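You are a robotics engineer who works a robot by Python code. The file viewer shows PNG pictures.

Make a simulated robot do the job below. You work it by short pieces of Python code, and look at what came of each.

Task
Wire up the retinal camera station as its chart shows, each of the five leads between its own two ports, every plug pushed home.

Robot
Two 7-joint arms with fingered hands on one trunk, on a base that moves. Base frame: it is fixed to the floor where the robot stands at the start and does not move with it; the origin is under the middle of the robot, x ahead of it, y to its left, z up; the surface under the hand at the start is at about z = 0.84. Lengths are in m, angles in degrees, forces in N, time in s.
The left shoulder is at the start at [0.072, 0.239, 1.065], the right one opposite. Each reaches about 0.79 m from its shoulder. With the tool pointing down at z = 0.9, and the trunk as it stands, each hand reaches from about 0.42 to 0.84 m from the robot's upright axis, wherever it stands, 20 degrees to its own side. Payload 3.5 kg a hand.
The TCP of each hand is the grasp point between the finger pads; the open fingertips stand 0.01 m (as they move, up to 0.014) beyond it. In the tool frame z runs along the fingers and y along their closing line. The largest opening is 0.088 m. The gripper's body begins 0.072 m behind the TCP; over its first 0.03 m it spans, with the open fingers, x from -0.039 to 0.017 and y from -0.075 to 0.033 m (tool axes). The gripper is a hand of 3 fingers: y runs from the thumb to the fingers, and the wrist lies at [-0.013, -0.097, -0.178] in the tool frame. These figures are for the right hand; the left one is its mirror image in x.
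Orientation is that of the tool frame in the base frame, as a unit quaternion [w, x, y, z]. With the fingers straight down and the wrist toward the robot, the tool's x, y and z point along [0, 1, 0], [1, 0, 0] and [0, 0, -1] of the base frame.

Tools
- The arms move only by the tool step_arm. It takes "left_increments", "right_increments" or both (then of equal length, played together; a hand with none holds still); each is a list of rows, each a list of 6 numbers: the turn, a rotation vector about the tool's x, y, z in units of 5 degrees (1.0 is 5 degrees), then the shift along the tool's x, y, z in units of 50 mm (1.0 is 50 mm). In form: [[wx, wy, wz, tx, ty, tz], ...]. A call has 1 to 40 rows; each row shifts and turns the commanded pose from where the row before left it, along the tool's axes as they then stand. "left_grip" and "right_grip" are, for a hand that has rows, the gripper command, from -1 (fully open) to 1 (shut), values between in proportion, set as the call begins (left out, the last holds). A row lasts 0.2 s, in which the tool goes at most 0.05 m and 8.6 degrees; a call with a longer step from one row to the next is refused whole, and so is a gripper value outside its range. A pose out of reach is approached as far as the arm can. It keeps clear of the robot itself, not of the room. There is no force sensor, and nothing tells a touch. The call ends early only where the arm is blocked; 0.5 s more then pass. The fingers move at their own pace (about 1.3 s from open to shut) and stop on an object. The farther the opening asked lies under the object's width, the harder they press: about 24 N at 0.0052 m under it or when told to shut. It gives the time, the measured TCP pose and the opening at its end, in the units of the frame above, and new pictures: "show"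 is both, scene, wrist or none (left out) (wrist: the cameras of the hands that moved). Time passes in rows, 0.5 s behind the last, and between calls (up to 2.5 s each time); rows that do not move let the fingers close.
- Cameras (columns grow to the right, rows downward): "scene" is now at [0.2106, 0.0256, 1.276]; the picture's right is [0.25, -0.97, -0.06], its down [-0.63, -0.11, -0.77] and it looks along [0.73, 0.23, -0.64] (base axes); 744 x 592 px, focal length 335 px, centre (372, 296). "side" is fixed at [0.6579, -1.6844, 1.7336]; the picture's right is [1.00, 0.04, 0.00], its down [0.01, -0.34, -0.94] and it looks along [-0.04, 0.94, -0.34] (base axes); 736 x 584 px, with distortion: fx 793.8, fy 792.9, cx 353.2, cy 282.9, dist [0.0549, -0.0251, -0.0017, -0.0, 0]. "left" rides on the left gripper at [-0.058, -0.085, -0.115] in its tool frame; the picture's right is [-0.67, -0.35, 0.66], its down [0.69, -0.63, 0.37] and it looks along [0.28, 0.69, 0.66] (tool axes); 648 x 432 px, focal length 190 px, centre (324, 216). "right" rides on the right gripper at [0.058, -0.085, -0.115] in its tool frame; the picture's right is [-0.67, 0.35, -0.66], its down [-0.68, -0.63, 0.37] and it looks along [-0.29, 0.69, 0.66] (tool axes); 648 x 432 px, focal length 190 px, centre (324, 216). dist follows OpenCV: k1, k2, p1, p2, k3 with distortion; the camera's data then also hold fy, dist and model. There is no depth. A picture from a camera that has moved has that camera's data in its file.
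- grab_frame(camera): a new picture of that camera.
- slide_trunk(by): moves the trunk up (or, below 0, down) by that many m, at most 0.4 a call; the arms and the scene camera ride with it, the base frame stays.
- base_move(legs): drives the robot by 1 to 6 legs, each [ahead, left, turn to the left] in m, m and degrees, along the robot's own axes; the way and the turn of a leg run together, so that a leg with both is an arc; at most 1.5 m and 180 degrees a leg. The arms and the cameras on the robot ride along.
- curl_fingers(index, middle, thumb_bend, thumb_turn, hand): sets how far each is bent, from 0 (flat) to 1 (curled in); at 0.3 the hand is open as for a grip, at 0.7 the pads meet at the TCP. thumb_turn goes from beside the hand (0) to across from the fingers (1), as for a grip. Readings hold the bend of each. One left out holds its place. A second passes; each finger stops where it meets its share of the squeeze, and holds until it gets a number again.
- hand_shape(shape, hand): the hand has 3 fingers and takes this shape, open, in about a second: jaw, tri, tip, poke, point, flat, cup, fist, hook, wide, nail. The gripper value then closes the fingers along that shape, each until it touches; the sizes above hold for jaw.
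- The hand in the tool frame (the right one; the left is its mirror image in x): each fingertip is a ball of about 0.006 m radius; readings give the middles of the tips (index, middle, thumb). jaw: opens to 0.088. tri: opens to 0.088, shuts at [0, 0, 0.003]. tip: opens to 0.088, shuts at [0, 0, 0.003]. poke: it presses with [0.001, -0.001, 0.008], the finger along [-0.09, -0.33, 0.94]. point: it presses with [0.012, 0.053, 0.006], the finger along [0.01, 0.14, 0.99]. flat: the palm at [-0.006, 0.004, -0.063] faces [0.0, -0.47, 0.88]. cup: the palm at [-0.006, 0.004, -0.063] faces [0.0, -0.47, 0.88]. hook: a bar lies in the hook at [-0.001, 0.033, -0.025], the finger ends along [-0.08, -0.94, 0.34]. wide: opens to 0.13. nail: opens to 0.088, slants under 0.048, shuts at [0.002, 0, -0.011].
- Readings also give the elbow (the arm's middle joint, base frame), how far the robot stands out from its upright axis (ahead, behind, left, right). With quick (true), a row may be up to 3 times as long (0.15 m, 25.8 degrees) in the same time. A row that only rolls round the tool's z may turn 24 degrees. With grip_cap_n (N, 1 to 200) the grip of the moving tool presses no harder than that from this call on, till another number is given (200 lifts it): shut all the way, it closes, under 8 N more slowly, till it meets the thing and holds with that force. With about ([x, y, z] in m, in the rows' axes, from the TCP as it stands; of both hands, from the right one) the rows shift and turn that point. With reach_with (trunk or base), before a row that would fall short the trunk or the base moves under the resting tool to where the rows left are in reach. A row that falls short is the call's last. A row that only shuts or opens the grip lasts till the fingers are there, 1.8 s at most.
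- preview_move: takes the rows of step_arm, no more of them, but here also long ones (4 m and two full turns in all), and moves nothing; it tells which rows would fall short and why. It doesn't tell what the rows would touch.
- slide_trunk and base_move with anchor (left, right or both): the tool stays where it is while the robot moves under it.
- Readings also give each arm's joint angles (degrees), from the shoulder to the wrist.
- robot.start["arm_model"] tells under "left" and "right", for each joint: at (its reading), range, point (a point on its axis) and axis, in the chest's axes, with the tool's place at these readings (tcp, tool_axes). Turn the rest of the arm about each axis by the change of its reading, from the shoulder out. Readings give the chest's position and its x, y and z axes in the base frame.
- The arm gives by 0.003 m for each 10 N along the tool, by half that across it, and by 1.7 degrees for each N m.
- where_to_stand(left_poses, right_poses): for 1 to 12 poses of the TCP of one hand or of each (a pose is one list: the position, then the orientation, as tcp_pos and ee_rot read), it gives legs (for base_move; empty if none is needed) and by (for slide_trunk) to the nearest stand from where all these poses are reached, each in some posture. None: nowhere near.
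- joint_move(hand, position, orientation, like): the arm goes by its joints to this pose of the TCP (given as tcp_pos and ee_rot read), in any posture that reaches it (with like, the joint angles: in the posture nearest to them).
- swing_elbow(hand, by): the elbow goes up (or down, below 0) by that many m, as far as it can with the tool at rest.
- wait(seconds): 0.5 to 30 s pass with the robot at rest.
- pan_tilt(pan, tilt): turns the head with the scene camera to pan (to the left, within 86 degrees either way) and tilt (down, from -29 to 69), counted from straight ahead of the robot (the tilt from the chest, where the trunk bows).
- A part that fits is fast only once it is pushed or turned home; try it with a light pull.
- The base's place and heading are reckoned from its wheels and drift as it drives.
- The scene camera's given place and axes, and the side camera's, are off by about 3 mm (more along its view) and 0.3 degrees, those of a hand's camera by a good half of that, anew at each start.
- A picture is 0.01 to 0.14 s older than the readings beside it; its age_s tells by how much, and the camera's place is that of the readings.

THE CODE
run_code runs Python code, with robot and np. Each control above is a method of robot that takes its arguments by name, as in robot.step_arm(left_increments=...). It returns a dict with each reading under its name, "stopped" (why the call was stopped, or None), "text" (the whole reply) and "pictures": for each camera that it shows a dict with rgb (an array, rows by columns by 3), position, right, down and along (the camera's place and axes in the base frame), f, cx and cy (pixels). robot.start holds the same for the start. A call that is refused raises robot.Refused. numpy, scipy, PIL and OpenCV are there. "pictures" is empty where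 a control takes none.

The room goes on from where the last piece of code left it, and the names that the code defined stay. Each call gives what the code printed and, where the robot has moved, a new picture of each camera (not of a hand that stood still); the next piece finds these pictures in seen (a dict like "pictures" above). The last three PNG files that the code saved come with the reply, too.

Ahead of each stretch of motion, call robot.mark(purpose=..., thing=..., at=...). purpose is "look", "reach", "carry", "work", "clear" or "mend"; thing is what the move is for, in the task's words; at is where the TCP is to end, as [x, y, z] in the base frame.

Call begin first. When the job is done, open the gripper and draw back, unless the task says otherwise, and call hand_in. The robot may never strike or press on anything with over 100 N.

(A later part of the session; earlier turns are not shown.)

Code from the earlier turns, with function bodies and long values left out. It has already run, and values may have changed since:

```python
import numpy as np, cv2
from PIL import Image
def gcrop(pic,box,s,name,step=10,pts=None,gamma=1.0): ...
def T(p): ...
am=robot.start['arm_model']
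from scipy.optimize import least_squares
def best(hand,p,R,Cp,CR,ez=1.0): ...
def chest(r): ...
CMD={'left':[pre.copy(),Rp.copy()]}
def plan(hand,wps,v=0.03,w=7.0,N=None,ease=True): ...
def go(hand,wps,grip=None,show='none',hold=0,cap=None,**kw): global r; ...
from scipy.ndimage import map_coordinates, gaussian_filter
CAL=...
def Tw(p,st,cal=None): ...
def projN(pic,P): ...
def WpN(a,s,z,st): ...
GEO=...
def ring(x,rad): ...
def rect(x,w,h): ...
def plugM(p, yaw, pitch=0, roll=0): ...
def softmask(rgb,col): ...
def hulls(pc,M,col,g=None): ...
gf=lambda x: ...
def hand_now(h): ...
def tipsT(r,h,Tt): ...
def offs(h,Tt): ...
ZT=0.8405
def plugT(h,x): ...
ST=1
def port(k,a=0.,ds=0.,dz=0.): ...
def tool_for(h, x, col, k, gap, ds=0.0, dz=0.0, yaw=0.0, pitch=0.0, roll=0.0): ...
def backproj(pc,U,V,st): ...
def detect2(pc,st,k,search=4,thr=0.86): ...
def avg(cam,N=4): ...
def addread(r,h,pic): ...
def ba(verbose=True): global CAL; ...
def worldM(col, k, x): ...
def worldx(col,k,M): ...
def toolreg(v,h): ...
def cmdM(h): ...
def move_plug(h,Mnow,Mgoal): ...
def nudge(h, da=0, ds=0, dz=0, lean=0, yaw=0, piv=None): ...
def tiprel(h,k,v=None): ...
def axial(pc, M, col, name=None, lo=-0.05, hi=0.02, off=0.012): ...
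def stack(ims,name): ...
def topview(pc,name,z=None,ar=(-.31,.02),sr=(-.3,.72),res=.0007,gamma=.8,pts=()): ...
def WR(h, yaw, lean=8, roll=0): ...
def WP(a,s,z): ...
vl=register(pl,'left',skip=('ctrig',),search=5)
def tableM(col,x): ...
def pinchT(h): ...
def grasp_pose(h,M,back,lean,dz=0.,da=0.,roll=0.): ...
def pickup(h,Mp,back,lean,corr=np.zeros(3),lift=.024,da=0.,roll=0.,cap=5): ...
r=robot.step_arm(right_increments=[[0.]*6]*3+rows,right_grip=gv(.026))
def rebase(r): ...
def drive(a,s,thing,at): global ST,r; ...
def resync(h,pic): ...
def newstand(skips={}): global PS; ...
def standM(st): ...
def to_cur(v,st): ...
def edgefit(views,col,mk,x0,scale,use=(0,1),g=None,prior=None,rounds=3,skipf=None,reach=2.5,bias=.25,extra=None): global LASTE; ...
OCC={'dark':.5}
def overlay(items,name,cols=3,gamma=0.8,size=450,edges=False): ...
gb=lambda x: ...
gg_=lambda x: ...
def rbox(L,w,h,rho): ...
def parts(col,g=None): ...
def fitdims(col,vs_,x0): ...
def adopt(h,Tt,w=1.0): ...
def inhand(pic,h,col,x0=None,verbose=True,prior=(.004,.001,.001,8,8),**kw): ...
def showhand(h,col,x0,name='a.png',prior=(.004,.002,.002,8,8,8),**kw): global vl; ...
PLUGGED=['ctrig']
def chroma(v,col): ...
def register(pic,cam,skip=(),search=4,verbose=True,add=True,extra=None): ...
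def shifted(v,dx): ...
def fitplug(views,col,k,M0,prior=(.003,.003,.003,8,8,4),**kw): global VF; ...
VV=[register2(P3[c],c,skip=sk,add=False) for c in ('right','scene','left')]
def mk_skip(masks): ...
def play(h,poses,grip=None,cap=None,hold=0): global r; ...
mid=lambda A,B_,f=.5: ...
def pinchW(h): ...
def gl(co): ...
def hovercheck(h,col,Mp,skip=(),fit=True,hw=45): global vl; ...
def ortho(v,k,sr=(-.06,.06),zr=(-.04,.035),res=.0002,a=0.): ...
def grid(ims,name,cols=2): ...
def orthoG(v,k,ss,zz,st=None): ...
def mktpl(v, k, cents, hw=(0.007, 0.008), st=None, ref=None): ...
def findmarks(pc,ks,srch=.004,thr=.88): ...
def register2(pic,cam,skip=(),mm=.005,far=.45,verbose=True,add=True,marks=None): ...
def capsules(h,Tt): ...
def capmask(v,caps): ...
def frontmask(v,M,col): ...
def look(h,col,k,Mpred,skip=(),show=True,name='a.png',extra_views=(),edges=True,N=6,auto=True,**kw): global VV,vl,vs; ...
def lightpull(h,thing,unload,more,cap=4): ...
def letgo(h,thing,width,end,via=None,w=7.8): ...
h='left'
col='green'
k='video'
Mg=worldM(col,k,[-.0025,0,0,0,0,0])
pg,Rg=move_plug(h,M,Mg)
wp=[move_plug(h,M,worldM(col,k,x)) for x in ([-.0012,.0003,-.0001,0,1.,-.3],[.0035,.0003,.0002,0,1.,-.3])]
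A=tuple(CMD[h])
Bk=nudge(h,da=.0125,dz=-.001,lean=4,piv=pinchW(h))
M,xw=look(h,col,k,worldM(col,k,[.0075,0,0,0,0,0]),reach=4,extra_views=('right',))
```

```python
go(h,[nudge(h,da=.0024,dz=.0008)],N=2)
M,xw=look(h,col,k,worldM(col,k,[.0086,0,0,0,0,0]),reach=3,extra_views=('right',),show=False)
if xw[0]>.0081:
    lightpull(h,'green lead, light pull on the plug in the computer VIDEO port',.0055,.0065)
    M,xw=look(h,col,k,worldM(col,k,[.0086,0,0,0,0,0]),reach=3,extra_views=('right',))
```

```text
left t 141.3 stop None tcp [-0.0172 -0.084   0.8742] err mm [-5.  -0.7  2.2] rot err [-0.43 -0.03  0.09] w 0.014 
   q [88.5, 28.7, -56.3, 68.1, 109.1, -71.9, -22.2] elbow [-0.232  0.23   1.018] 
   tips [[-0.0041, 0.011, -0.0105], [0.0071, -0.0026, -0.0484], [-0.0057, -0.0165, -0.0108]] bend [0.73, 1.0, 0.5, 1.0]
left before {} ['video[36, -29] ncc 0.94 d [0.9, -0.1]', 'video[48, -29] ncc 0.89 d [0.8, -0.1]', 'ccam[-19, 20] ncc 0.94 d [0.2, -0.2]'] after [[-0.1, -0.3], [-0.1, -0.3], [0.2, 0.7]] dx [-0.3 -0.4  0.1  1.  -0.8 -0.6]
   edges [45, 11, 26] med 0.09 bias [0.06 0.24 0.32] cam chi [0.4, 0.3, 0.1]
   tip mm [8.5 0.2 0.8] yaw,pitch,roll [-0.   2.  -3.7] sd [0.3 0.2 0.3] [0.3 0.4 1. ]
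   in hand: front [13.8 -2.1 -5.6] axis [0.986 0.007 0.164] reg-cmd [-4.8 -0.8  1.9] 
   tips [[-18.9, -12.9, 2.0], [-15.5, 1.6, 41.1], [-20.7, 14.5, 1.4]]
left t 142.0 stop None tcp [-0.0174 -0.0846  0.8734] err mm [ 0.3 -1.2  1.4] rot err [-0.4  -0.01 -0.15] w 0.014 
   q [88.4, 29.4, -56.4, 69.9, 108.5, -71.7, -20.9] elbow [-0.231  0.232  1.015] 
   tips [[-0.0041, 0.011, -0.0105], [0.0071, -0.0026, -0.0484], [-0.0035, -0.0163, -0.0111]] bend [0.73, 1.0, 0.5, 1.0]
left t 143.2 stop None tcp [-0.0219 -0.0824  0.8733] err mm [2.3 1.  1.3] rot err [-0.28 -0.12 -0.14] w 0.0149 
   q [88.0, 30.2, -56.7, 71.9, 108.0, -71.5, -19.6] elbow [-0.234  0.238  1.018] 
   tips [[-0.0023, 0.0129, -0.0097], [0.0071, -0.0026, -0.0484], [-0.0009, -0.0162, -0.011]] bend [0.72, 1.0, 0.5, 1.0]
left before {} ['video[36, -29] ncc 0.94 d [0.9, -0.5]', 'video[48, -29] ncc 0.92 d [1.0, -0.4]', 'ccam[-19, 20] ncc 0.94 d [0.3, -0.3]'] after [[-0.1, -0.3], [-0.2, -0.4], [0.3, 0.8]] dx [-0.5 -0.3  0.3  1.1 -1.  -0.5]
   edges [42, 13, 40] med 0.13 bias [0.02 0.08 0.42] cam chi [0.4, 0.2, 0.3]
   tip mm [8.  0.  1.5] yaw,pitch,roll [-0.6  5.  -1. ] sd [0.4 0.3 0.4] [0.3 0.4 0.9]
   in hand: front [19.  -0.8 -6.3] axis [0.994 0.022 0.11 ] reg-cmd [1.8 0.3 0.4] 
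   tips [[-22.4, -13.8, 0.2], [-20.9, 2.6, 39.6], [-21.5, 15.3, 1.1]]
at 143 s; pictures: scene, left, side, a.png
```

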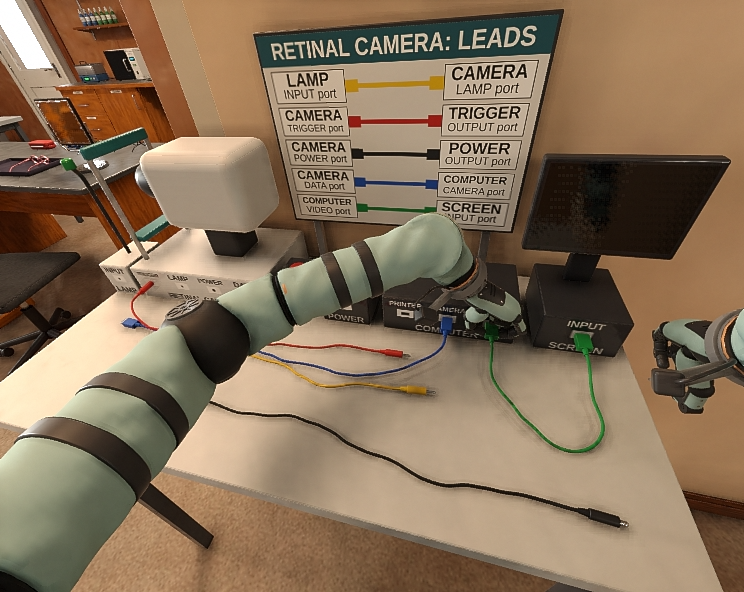

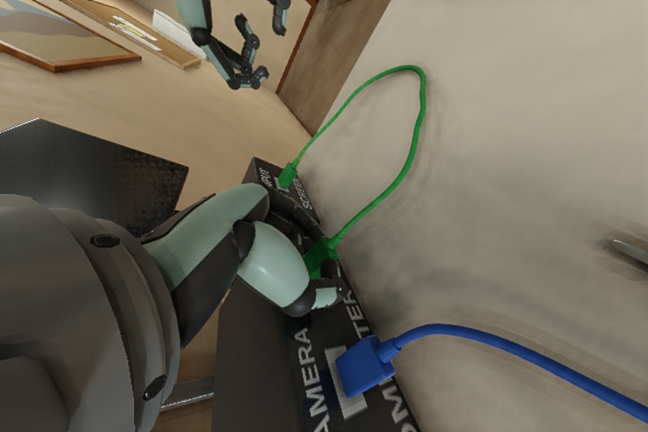

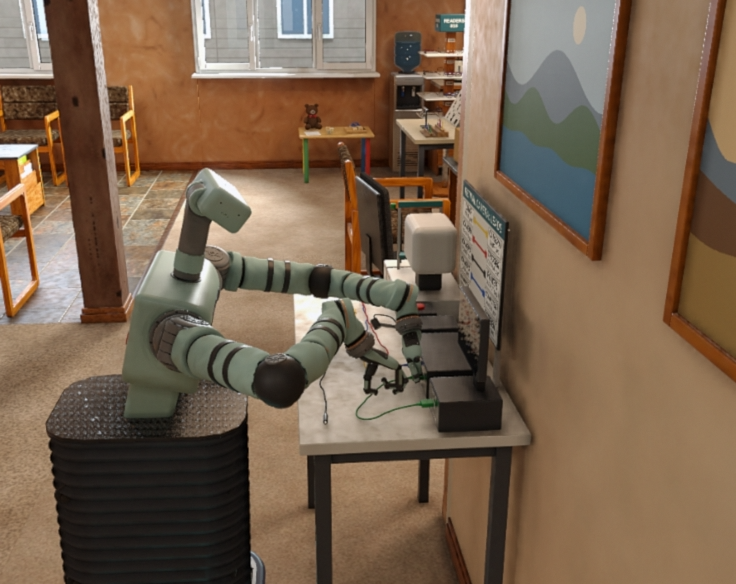

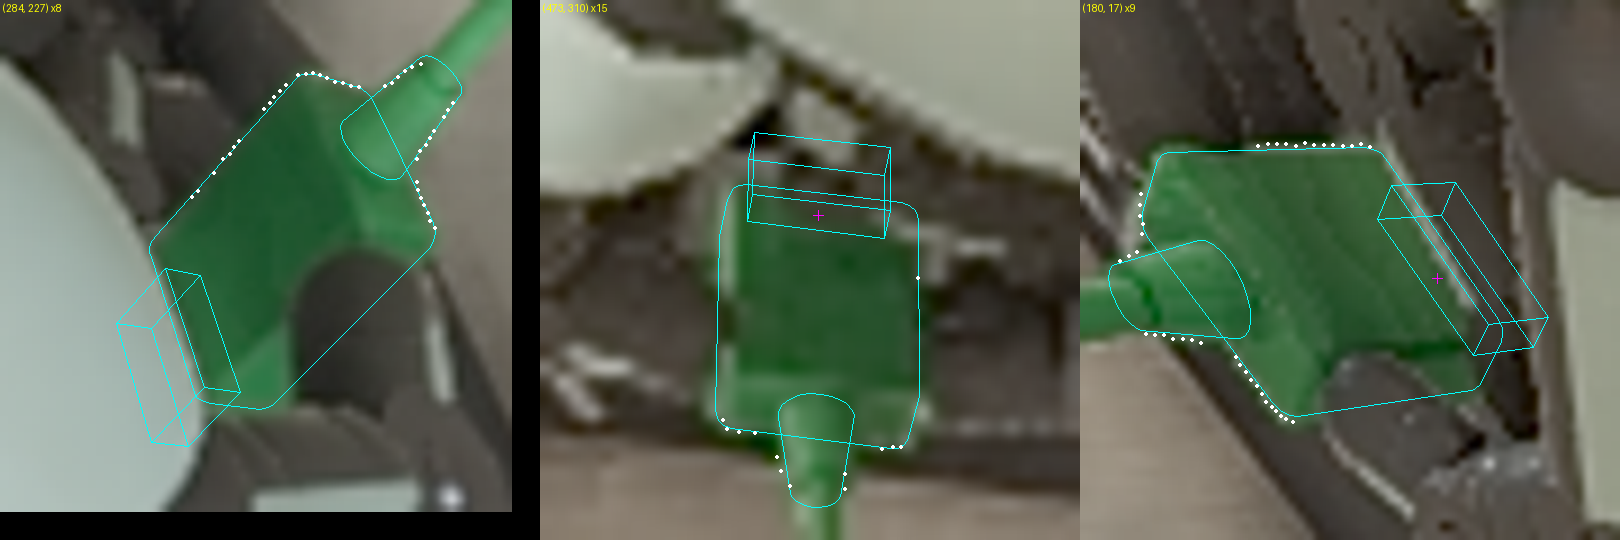

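```python
letgo(h,'green lead',.0264,(WP(-.115,.13,.93),WR('left',90,12)),via=[(WP(-.085,-.05,.925),None)])
PLUGGED.append('video')
VS={c:register2(avg(c,6),c,skip=PLUGGED,verbose=False) for c in ('left','right','scene')}
its=[]
for cc,kk,vv in (('green','video',('right','scene')),('green','screen',('right','scene')),('blue','ccam',('left','scene'))):
    Mb,_=fitplug([VS[c] for c in vv],cc,kk,worldM(cc,kk,[GEO[cc]['pin']-.0005,0,0,0,0,0]),prior=(.003,.0004,.0004,2,2,2),rounds=4)
    its+=[(v,Mb,cc,28) for v in VF]
overlay(its,'b.png',size=400,gamma=.55,cols=4)
topview(VS['scene'],'a.png',sr=(-.3,.72),ar=(-.31,.03),res=.0007)
```

```text
left t 148.2 stop None tcp [-0.1207  0.1306  0.9308] err mm [-0.8  0.7  0.8] rot err [-0.13 -0.3   0.06] w 0.026 
   q [100.7, 67.1, -74.8, 125.7, 95.5, -109.1, 113.7] elbow [-0.298  0.382  1.13 ] 
   tips [[-0.0016, 0.0187, -0.0099], [0.0076, -0.0023, -0.0396], [-0.0007, -0.0201, -0.0111]] bend [0.68, 0.93, 0.5, 1.0]
   edges [79, 50] med 0.11 bias [0.59 0.27] cam chi [0.4, 0.4]
   tip mm [ 8.2  0.2 -0.1] yaw,pitch,roll [0.5 1.6 0.2] sd [0.2 0.2 0.2] [0.3 0.5 0.7]
   edges [62, 56] med 0.1 bias [0.29 0.29] cam chi [0.1, 0.1]
   tip mm [7.9 0.1 0. ] yaw,pitch,roll [-0.3  1.2  0.3] sd [0.4 0.2 0.3] [0.3 0.7 0.9]
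   edges [48, 55] med 0.13 bias [0.35 0.22] cam chi [0.3, 0.3]
   tip mm [ 9.6 -0.2 -0. ] yaw,pitch,roll [-0.7  3.3 -0.4] sd [0.4 0.2 0.3] [0.3 0.8 1. ]
at 148 s; pictures: scene, left, side, b.png, a.png
```

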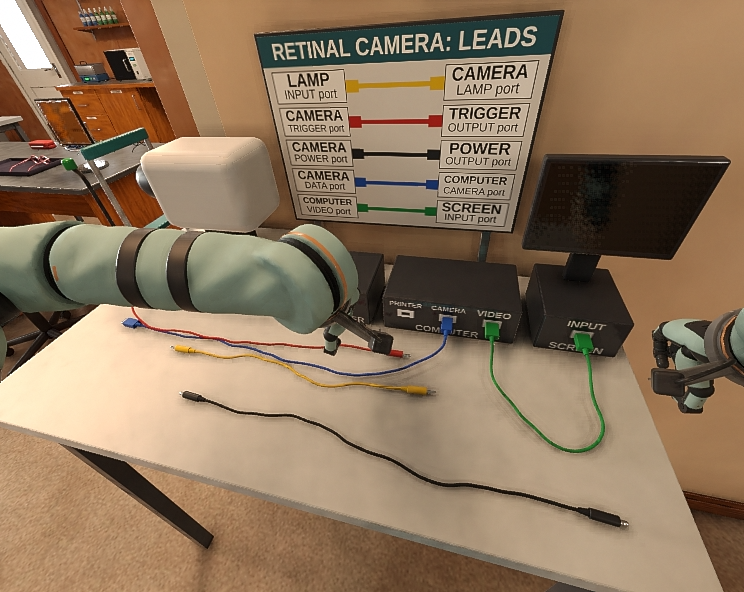

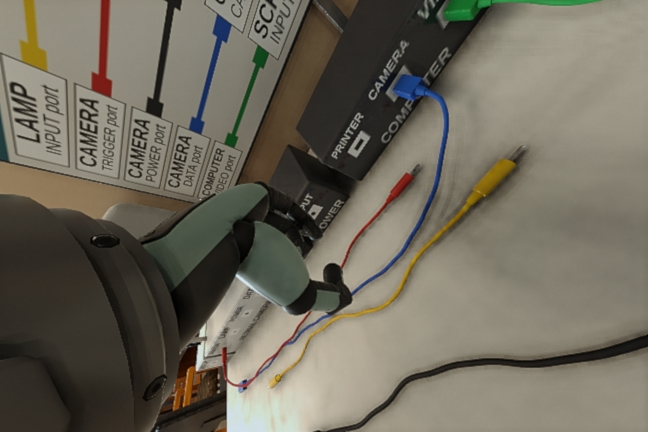

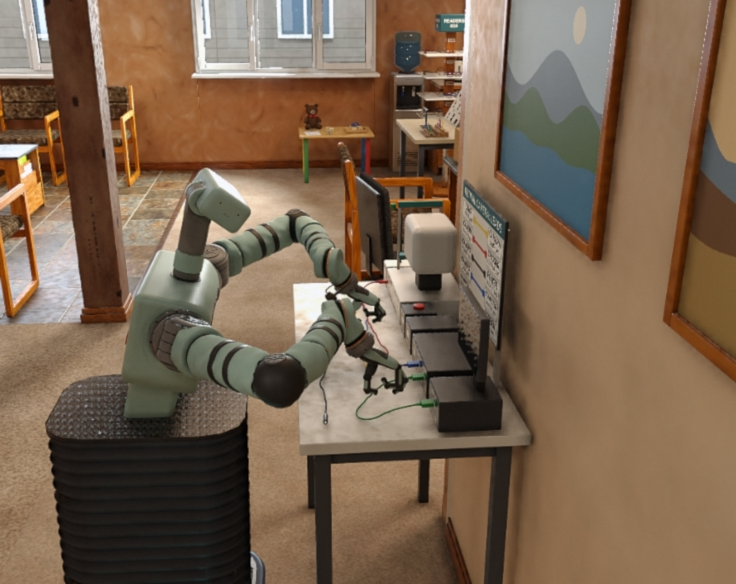

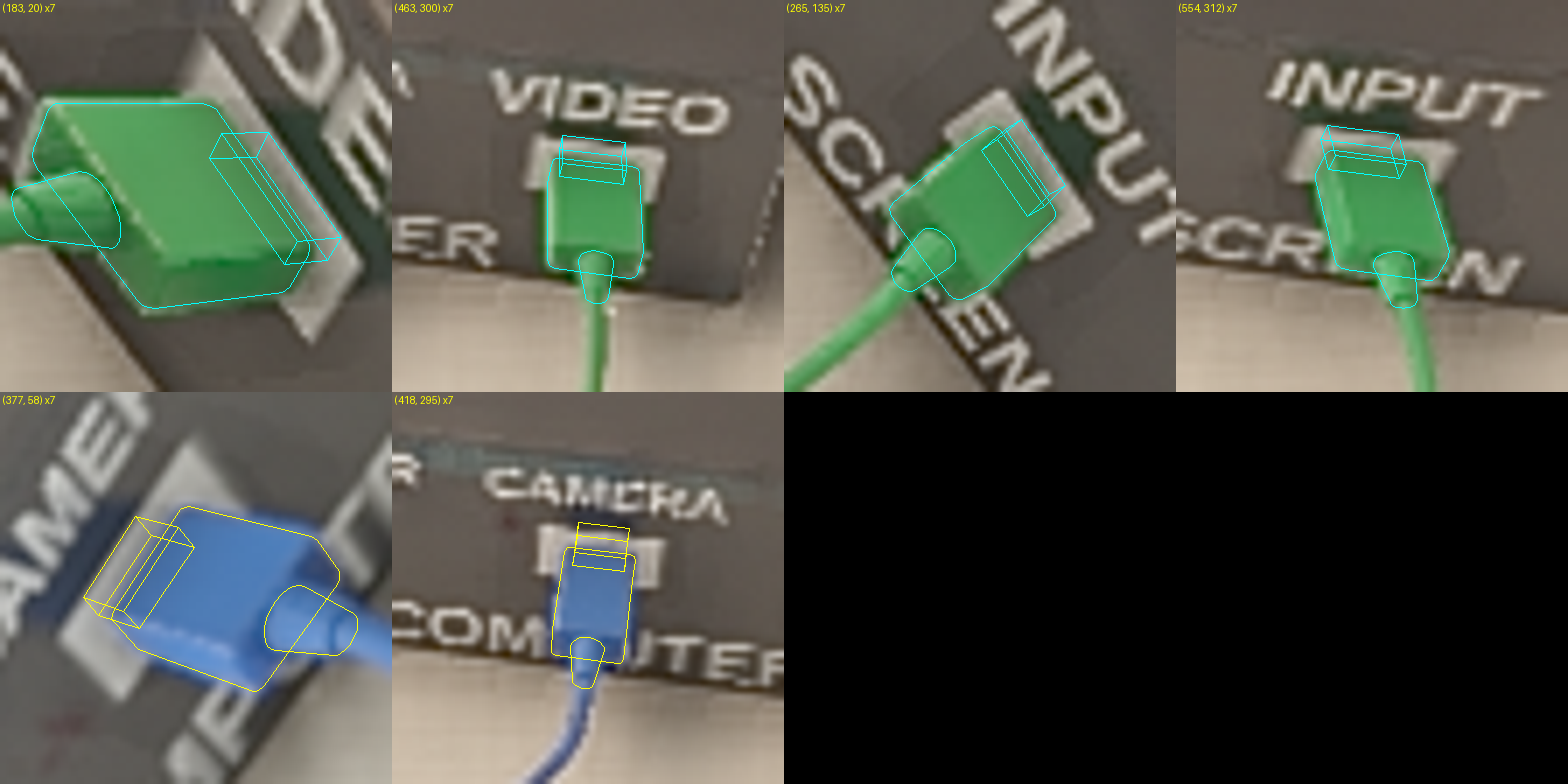

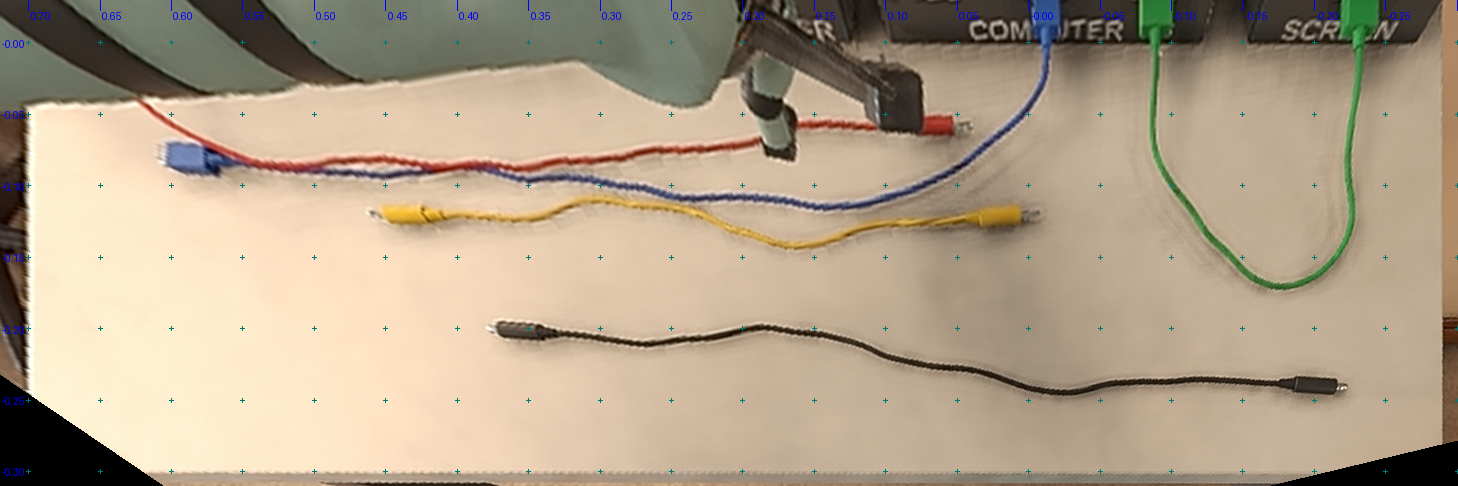

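```python
print(am['left']['range']); cur=r['robot x, y, heading']; Cp0,CR0=chest(r); b0=Tw(np.array([cur[0],cur[1],0]),ST); print(b0)
def pk(h,col,x,lean=10): return grasp_pose(h,tableM(col,x),.02,lean)
def ins(h,col,k,lean=10,gap=-.012): return tool_for(h,[.02,0,-.01,0,-lean],col,k,gap)
jobs=[('left','blueL',pk('left','blue',[-.082,.60,90])),('left','cdata',ins('left','blue','cdata')),('left','yelL',pk('left','yellow',[-.122,.443,90],5)),('left','lamp',ins('left','yellow','lamp',5)),
('left','blkL',pk('left','black',[-.203,.365,90],5)),('left','cpow',ins('left','black','cpow',8)),
('right','yelR',pk('right','yellow',[-.13,.40,-90],8)),('right','clamp',ins('right','yellow','clamp',10)),('right','redR',pk('right','red',[-.058,.055,-90],5)),('right','trig',ins('right','red','trig',5)),
('right','blkR',pk('right','black',[-.23,-.05,-90],5)),('right','pow',ins('right','black','pow',5))]
for a_,s_ in ((-.66,.39),(-.68,.36)):
    d_=WP(a_,s_,0)-WP(b0[0],b0[1],0); print('stand',a_,s_)
    for hh,nm,(p_,R_) in jobs: print('  ',nm,best(hh,p_,R_,Cp0+d_,CR0,ez=1.03))
```

```text
[[-66.0, 170.0], [-23.0, 147.0], [-147.0, 147.0], [2.0, 144.0], [-164.0, 164.0], [-164.0, 164.0], [-172.0, 172.0]]
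[-0.62788542 -0.03258105  0.        ]
stand -0.66 0.39
   blueL (array([ 77,  61, -64, 110,  73, -97,  95]), array([-0.332,  0.812,  1.029]), 33)
   cdata (array([ 91,  28, -58,  57, 117, -75, -32]), array([-0.261,  0.641,  1.03 ]), 46)
   yelL (array([  89,   40,  -74,  108,   79, -109,  121]), array([-0.273,  0.705,  1.032]), 36)
   lamp (array([  79,   56,  -47,   53,  142, -101,  -50]), array([-0.315,  0.791,  1.032]), 22)
   blkL (array([  94,   26,  -77,  112,   90, -126,  145]), array([-0.26 ,  0.628,  1.03 ]), 26)
   cpow (array([ 88,  38, -57,  62, 124, -79, -34]), array([-0.27 ,  0.695,  1.03 ]), 39)
   yelR (array([  94,   25,  -75,   97,   83, -116,  125]), array([-0.26 ,  0.142,  1.03 ]), 46)
   clamp (array([ 96,   4, -40,  32, 100, -79, -34]), array([-0.276,  0.247,  1.03 ]), 27)
   redR (array([ 66,  73, -53, 102,  74, -76,  70]), array([-0.388, -0.099,  1.032]), 41)
   trig (array([ 86,  44, -56,  62, 131, -85, -37]), array([-0.281,  0.038,  1.03 ]), 32)
   blkR (array([ 129,  118, -139,  130,   61,  -47,   66]), array([-0.564, -0.146,  1.136]), 8)
   pow (array([ 82,  51, -51,  57, 138, -94, -45]), array([-0.3  , -0.002,  1.03 ]), 26)
stand -0.68 0.36
   blueL (array([ 75,  63, -62, 106,  72, -91,  87]), array([-0.361,  0.792,  1.03 ]), 38)
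   cdata (array([ 91,  28, -55,  50, 120, -78, -37]), array([-0.281,  0.613,  1.03 ]), 44)
   yelL (array([  87,   45,  -72,  107,   77, -104,  114]), array([-0.301,  0.699,  1.03 ]), 37)
   lamp (array([  81,   47,  -33,   33,  134, -115,  -53]), array([-0.313,  0.724,  1.03 ]), 30)
   blkL (array([  92,   32,  -76,  113,   87, -122,  139]), array([-0.283,  0.63 ,  1.03 ]), 30)
   cpow (array([ 88,  37, -55,  54, 127, -83, -40]), array([-0.289,  0.662,  1.031]), 37)
   yelR (array([  96,   19,  -75,   86,   81, -112,  120]), array([-0.28 ,  0.145,  1.032]), 42)
   clamp None
   redR (array([ 72,  68, -58,  98,  74, -77,  73]), array([-0.381, -0.107,  1.031]), 45)
   trig (array([ 89,  36, -54,  51, 129, -88, -39]), array([-0.287,  0.051,  1.03 ]), 35)
   blkR (array([  4,  85,   4, 128,  74, -74,  65]), array([-0.571, -0.187,  1.029]), 16)
   pow (array([ 85,  44, -49,  48, 135, -96, -45]), array([-0.302,  0.005,  1.029]), 29)
at 148 s; pictures: none, as the robot has not moved
```

```python
drive(-.655,.40,'blue lead, plug for the camera DATA port',WP(-.085,.585,.84))
VS=newstand({c:tuple(PLUGGED) for c in ('left','right','scene')})
topview(VS['scene'],'a.png',sr=(-.3,.72),ar=(-.31,.03),res=.0007)
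```

```text
left t 151.3 stop None tcp [-0.1488  0.5759  0.9312] err mm [-2.  11.8  1.2] rot err [-0.05 -0.3  -0.33] w 0.026 
   q [100.7, 67.0, -74.8, 125.7, 95.5, -109.1, 113.5] elbow [-0.325  0.829  1.131] 
   tips [[-0.0016, 0.0187, -0.0099], [0.0076, -0.0023, -0.0396], [-0.0007, -0.0201, -0.0111]] bend [0.68, 0.93, 0.5, 1.0]
right t 151.3 stop None tcp [-0.1457  0.1794  0.9327] err mm [2.3 7.3 2.7] rot err [-0.08  0.08 -0.56] w 0.0294 
   q [86.3, 77.0, -60.7, 127.7, 92.5, -104.8, 101.3] elbow [-0.365 -0.067  1.104] 
   tips [[0.0012, 0.0208, -0.0116], [-0.008, -0.0031, -0.0396], [0.0012, -0.0212, -0.0102]] bend [0.67, 0.93, 0.49, 1.0]
[-0.027672469552342073, 0.4325457209049518, 0.0] [0.036, 0.411, 7.1] None
clamp [-4.5 -0.3]; cpow [-4.6 -0.3]; cdata [-4.6 -0.2]; trig [-4.6 -0.1]; pow [-4.6  0. ]; 
left before {'clamp': [0.9, -0.8], 'cpow': [1.1, -0.8], 'cdata': [0.9, 0.0]} after [[0.1, 0.0], [-0.1, 0.3], [0.0, -0.2]] dx [-1.2  1.4 -0.9  0.1  0.2 -1.3]
right before {'cdata': [0.8, -0.1], 'trig': [0.7, 0.0], 'pow': [0.6, 0.1]} after [[-0.0, 0.0], [-0.0, -0.0], [0.0, -0.0]] dx [-0.7 -0.1  0.2  0.1 -0.4 -0.8]
scene before {'clamp': [-0.0, 0.1], 'cpow': [-0.0, 0.1], 'cdata': [-0.1, -0.0], 'trig': [-0.0, -0.1], 'pow': [-0.0, -0.2]} after [[0.0, -0.0], [-0.0, -0.1], [0.0, 0.0], [0.0, 0.0], [-0.0, 0.0]] dx [ 0.  -0.  -0.   0.2  0.1  0.9]
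rms ports 0.66 tips [[-0.8, 0.1], [0.3, -0.5], [0.5, -0.6], [2.4, 0.3], [1.6, -0.4], [0.4, 0.2]] reads [1.22 1.11 1.   0.64 0.83 0.72]
E left [ 2.1 -1.7  2.2 -1.   0.7  1. ] +- [0.3 0.3 0.4 0.8 0.5 0.6]
E right [ 0.2 -0.3  0.2  0.2 -0.7 -1.1] +- [0.4 0.4 0.4 1.1 0.8 0.8]
E scene [ 1.1  0.3  3.2  0.1 -1.5 -0.7] +- [0.4 1.8 0.6 3.1 0.8 0.9]
dM {'left': [0.0, -0.0, -0.1, -0.6, -0.5, 0.1], 'right': [0.4, -0.1, 0.3, -0.2, 1.1, -0.6]} z 0.8818 0.0005
{'lamp': 0.668, 'ctrig': 0.584, 'clamp': 0.5101, 'cpow': 0.436, 'cdata': 0.3622, 'trig': 0.2681, 'pow': 0.168, 'print': 0.058, 'ccam': -0.0119, 'video': -0.082, 'screen': -0.2119} {0: [-0.0031, 0.0, 0.0025], 1: [-0.0048, -0.003, 0.0028], 2: [-0.0058, 0.0004, 0.0044], 3: [-0.0049, -0.0045, 0.0045]}
left before {'clamp': [0.6, -0.2], 'cpow': [0.8, -0.2], 'cdata': [0.6, 0.7]} after [[0.1, 0.0], [-0.1, 0.2], [0.0, -0.2]] dx [-0.9  0.8 -0.9  0.4  0.2 -1.1]
right before {'cdata': [-0.1, -0.5], 'trig': [-0.2, -0.4], 'pow': [-0.1, -0.1]} after [[-0.0, 0.0], [0.0, 0.1], [0.0, -0.1]] dx [ 0.1  0.2  0.2 -0.1  0.3 -0.7]
scene before {'clamp': [-0.4, 0.2], 'cpow': [-0.4, 0.2], 'cdata': [-0.3, 0.2], 'trig': [-0.4, 0.1], 'pow': [-0.3, 0.1]} after [[0.0, -0.0], [0.0, -0.0], [-0.1, -0.0], [0.0, -0.0], [-0.0, 0.0]] dx [ 0.3 -0.1  0.2  0.4  0.5  0.5]
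at 151 s; pictures: scene, right, left, side, a.png
```

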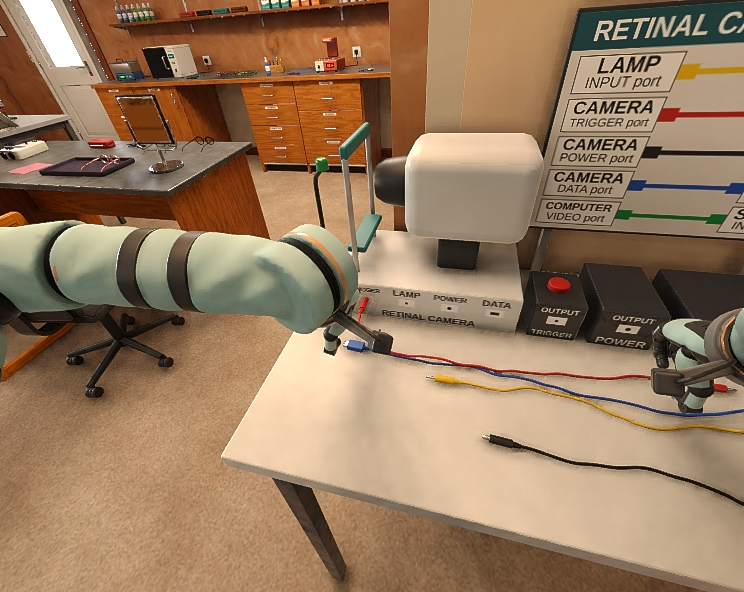

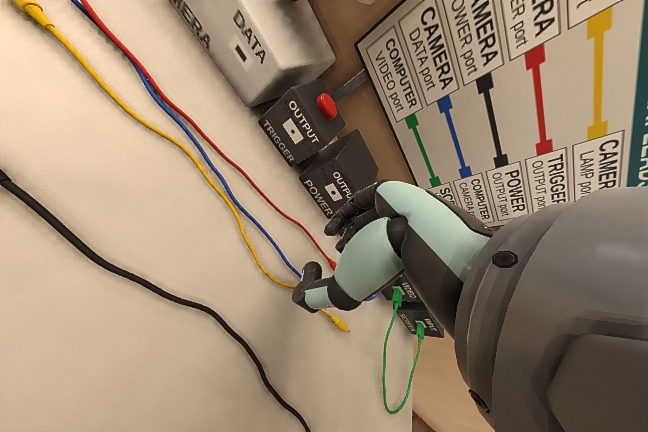

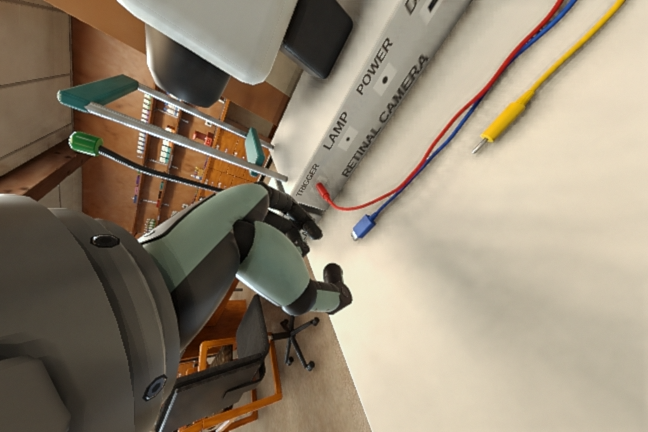

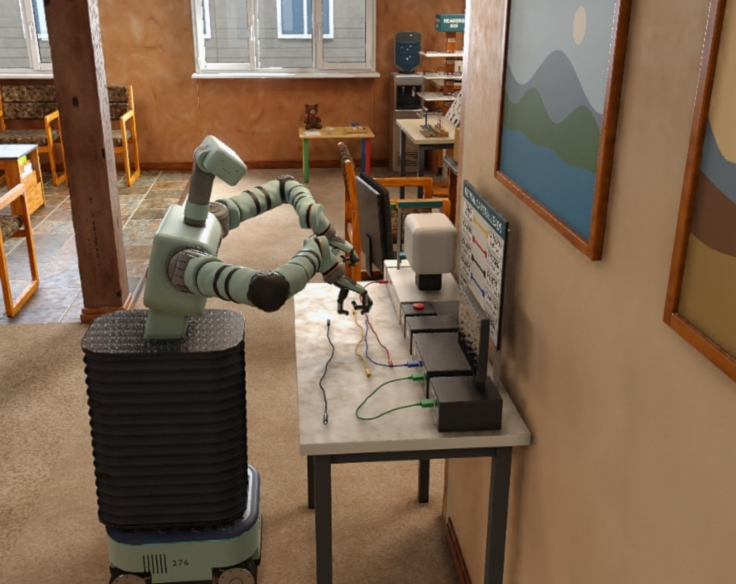

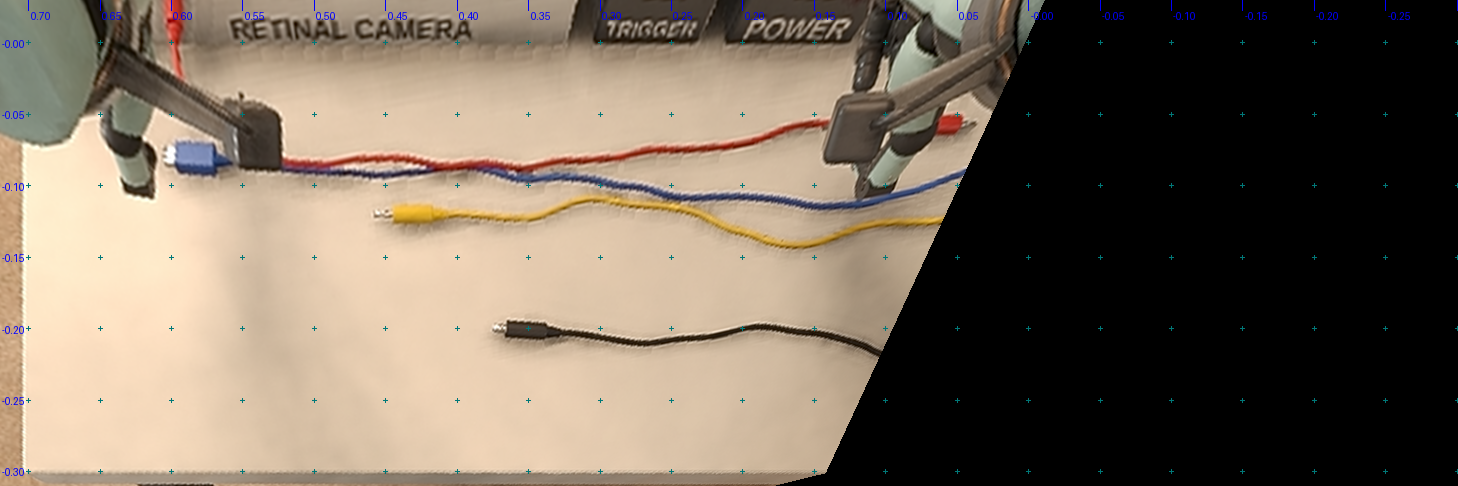

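```python
h='left'; col='blue'; k='cdata'
OCC['dark']=.4
xbl=edgefit([VS['scene'],VS['left']],'blue',lambda x,i:tableM('blue',x),[-.081,.597,88],[.001,.001,1],rounds=5,reach=3)
xyl=edgefit([VS['scene'],VS['left']],'yellow',lambda x,i:tableM('yellow',x),[-.121,.443,90],[.001,.001,1],rounds=5,reach=3)
OCC['dark']=.1
overlay([(VS[c],tableM('blue',xbl),'blue',30) for c in ('scene','left')]+[(VS[c],tableM('yellow',xyl),'yellow',35) for c in ('scene','left')],'a.png',cols=4,size=400)
gcrop(VS['left'],(300,130,460,250),8,'b.png',gamma=.8)
gcrop(VS['scene'],(335,285,435,375),10,'c.png',gamma=.8)
```

```text
edges [56, 69] med 0.17 x [-0.0813, 0.5964, 85.2137] sd [0.0001, 0.0001, 0.3875] bias [-0.19 -0.1 ]
edges [41, 121] med 0.09 x [-0.1217, 0.4449, 89.9162] sd [0.0001, 0.0001, 0.1438] bias [ 0.36 -0.06]
at 151 s; pictures: a.png, b.png, c.png
```

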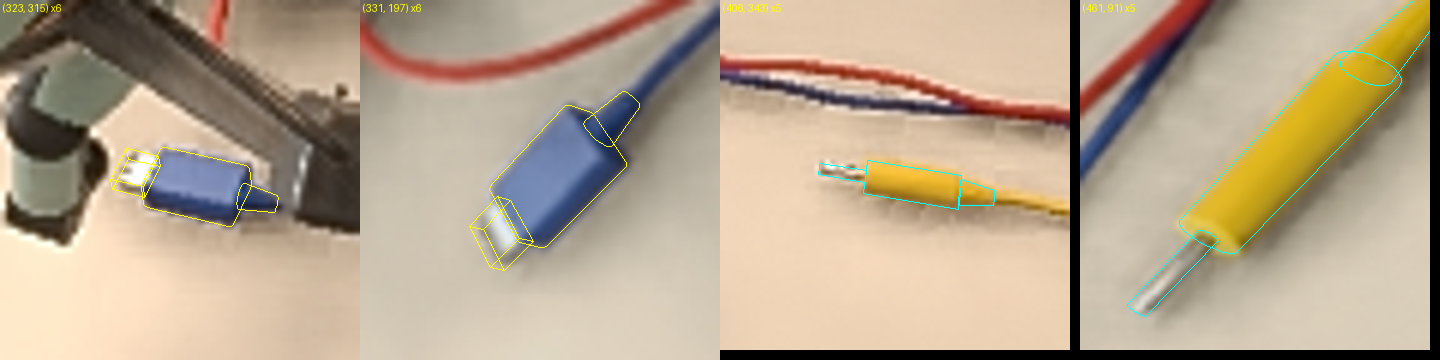

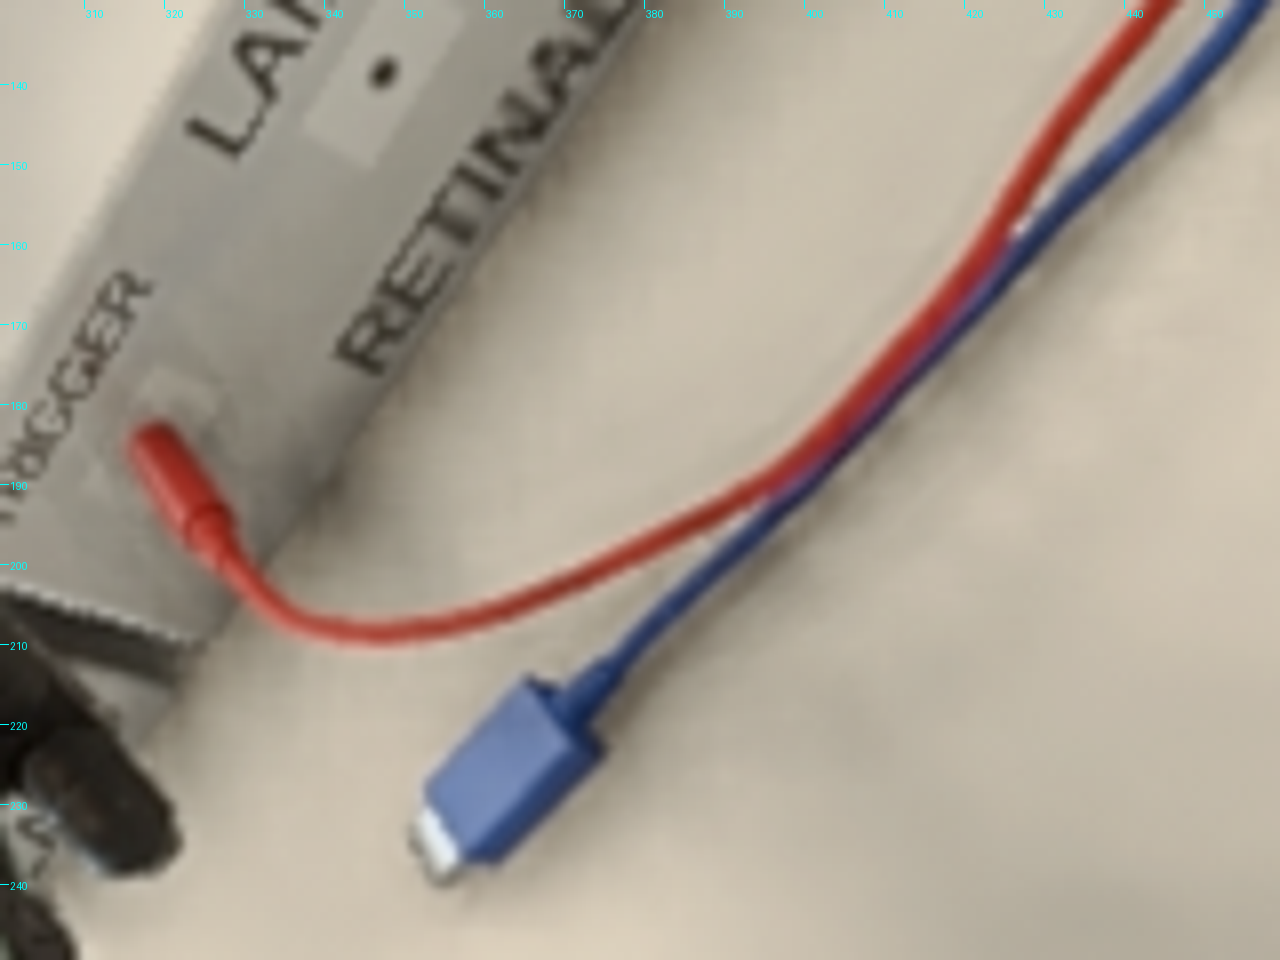

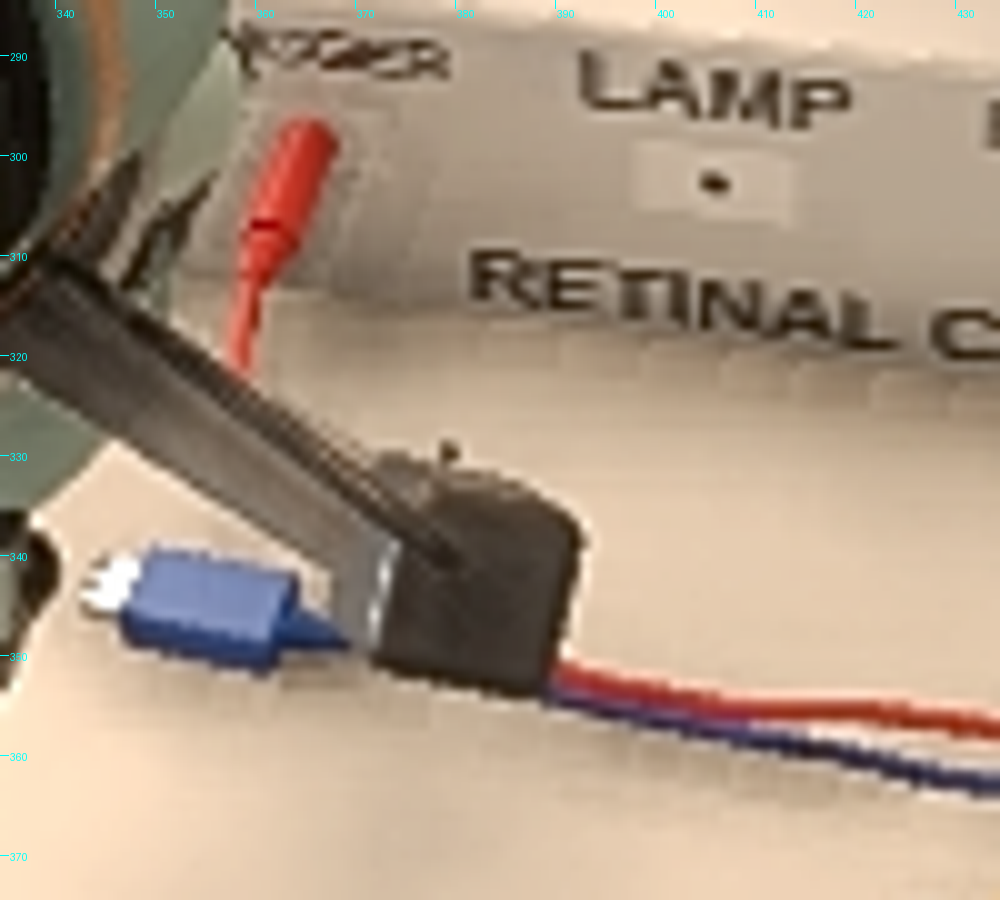

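```python
from scipy.ndimage import distance_transform_edt
vB=to_cur(VV[1],2)
def redmap(v):
    a=v['rgb'].astype(float); return (a[...,0]-a[...,1])/(a.mean(2)+10)
from scipy.interpolate import CubicSpline
def curve(x):
    P_=np.vstack([[-.038,CAL['s']['ctrig'],CAL['z']-.001],x.reshape(-1,3)]); d_=np.r_[0,np.cumsum(np.linalg.norm(np.diff(P_,axis=0),axis=1))]
    return CubicSpline(d_,P_,bc_type=((1,[-1,0,-.05]),'natural'))(np.linspace(0,d_[-1],60))
views=[VS['left'],vB]
DT=[distance_transform_edt(~(gaussian_filter(redmap(v),.5)>th))-distance_transform_edt(gaussian_filter(redmap(v),.5)>th) for v,th in zip(views,(.45,.45))]
x0=np.array([[-.06,.578,.873],[-.078,.555,.858],[-.086,.52,.847],[-.083,.48,.843]]).ravel()
def res(x):
    c=curve(x); o=[]
    for v,D in zip(views,DT):
        uv,_=projN(v,WpN(c[:,0],c[:,1],c[:,2],ST)); o.append(map_coordinates(gaussian_filter(D,.7),[uv[:,1],uv[:,0]],order=1)+1.5)
    return np.r_[np.concatenate(o),(x-x0)/.005]
s_=least_squares(res,x0,x_scale=.003,loss='soft_l1'); RC=curve(s_.x); print(np.round(RC[::4],4))
pts=[WP(*c) for c in RC[::3]]
gcrop(VS['left'],(300,130,460,250),6,'_1.jpg',gamma=.8,pts=pts); gcrop(vB,(110,270,210,350),9,'_2.jpg',pts=pts)
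grid([Image.open('_1.jpg'),Image.open('_2.jpg')],'a.png')
```

```text
[[-0.038   0.584   0.8808]
 [-0.0463  0.5835  0.8801]
 [-0.0544  0.582   0.8789]
 [-0.0619  0.5791  0.8772]
 [-0.0683  0.5747  0.8751]
 [-0.0736  0.5691  0.8727]
 [-0.078   0.5625  0.8701]
 [-0.0818  0.5554  0.8674]
 [-0.0852  0.5481  0.8647]
 [-0.0883  0.5407  0.8623]
 [-0.091   0.5332  0.8604]
 [-0.0934  0.5256  0.8592]
 [-0.0954  0.5179  0.8589]
 [-0.0971  0.51    0.8596]
 [-0.0986  0.5021  0.861 ]]
at 151 s; pictures: a.png
```

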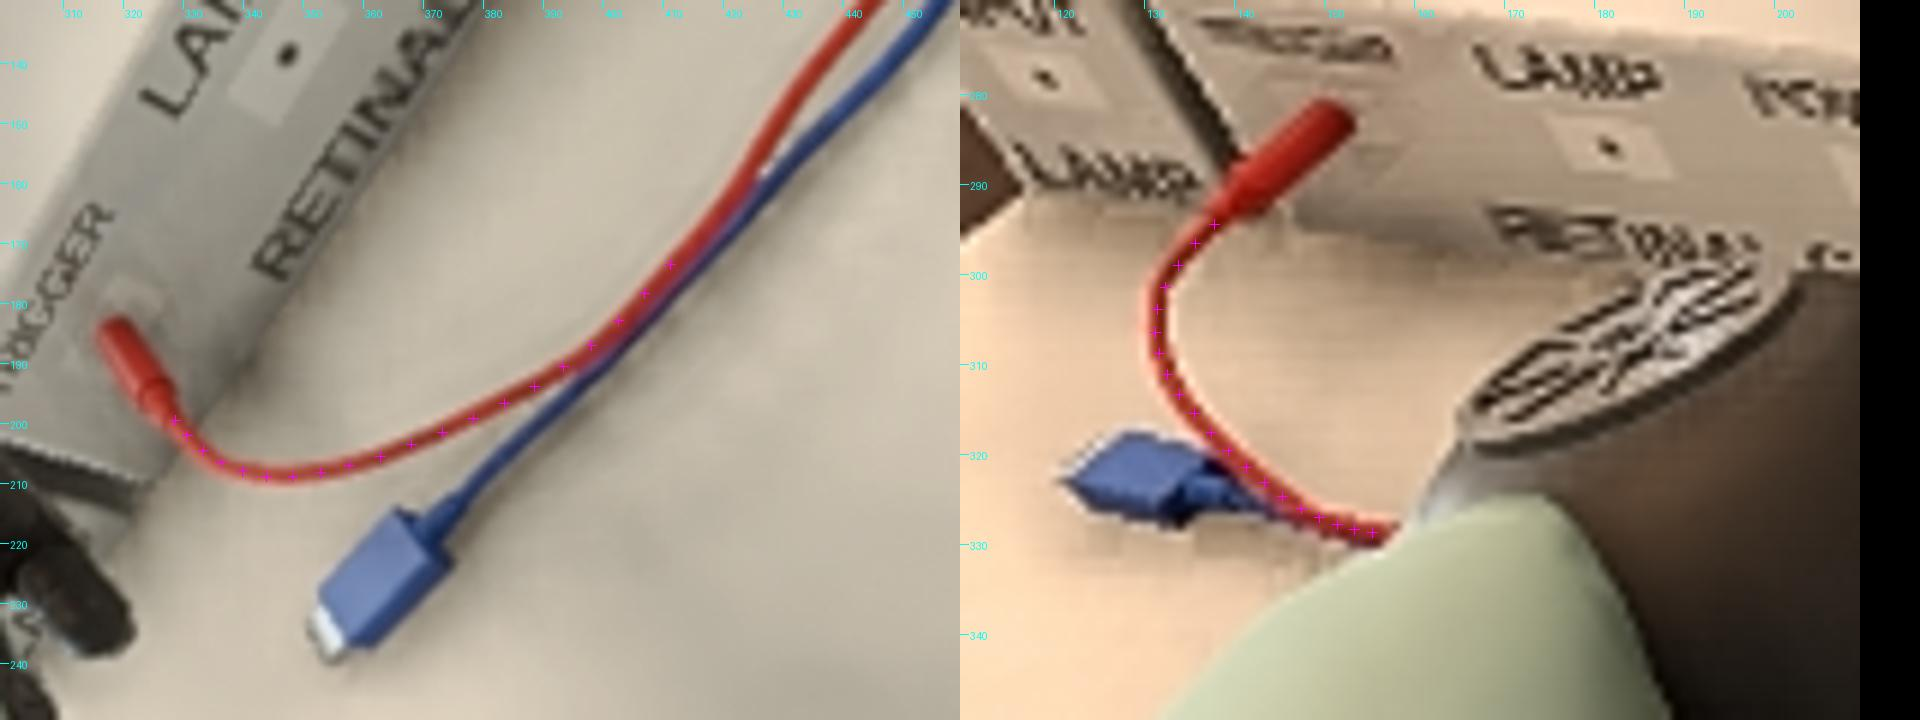

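```python
Tt=toolreg(VS['left'],h); print(np.round((T(Tt[:3,3])-T(CMD[h][0]))*1e3,1)); adopt(h,Tt,.7)
tipI=np.array([-.0016,.0190,-.0102])
def by_index(a,s,z,yaw,lean): R_=WR(h,yaw,lean); return WP(a,s,z)-R_@tipI,R_
w1=by_index(-.070,.602,.895,112,0); w2=by_index(-.063,.5945,.866,112,0); w3=by_index(-.063,.593,ZT+.0074,112,0)
w4=by_index(-.082,.592,ZT+.0074,112,2); w5=by_index(-.108,.589,ZT+.0074,110,8)
robot.mark(purpose='reach',thing='blue lead, plug for the camera DATA port',at=[float(x) for x in w3[0]])
go(h,[w1,w2,w3],v=.022)
Mp=tableM(col,xbl); Tt=hovercheck(h,col,Mp)
```

```text
[-0.4  0.1  1. ]
left t 153.2 stop None tcp [-0.0853  0.5833  0.8363] err mm [ 2.4  0.7 -1.4] rot err [0.   0.   0.02] w 0.026 
   q [89.2, 59.4, -77.9, 110.1, 80.2, -100.5, 128.9] elbow [-0.308  0.812  1.068] 
   tips [[-0.0016, 0.0187, -0.0099], [0.0076, -0.0023, -0.0396], [-0.0007, -0.0201, -0.0111]] bend [0.69, 0.93, 0.5, 1.0]
left before {'clamp': [0.8, 0.2]} [] after [[-0.0, -0.0]] dx [-0.5 -0.1  0.   0.1 -0.2 -0.2]
tips in plug frame mm [[-1.7, -19.9, 2.0], [-18.3, 15.1, 3.3]] reg-cmd [ 1.7  0.2 -0.3]
at 153 s; pictures: scene, left, side, a.png
```

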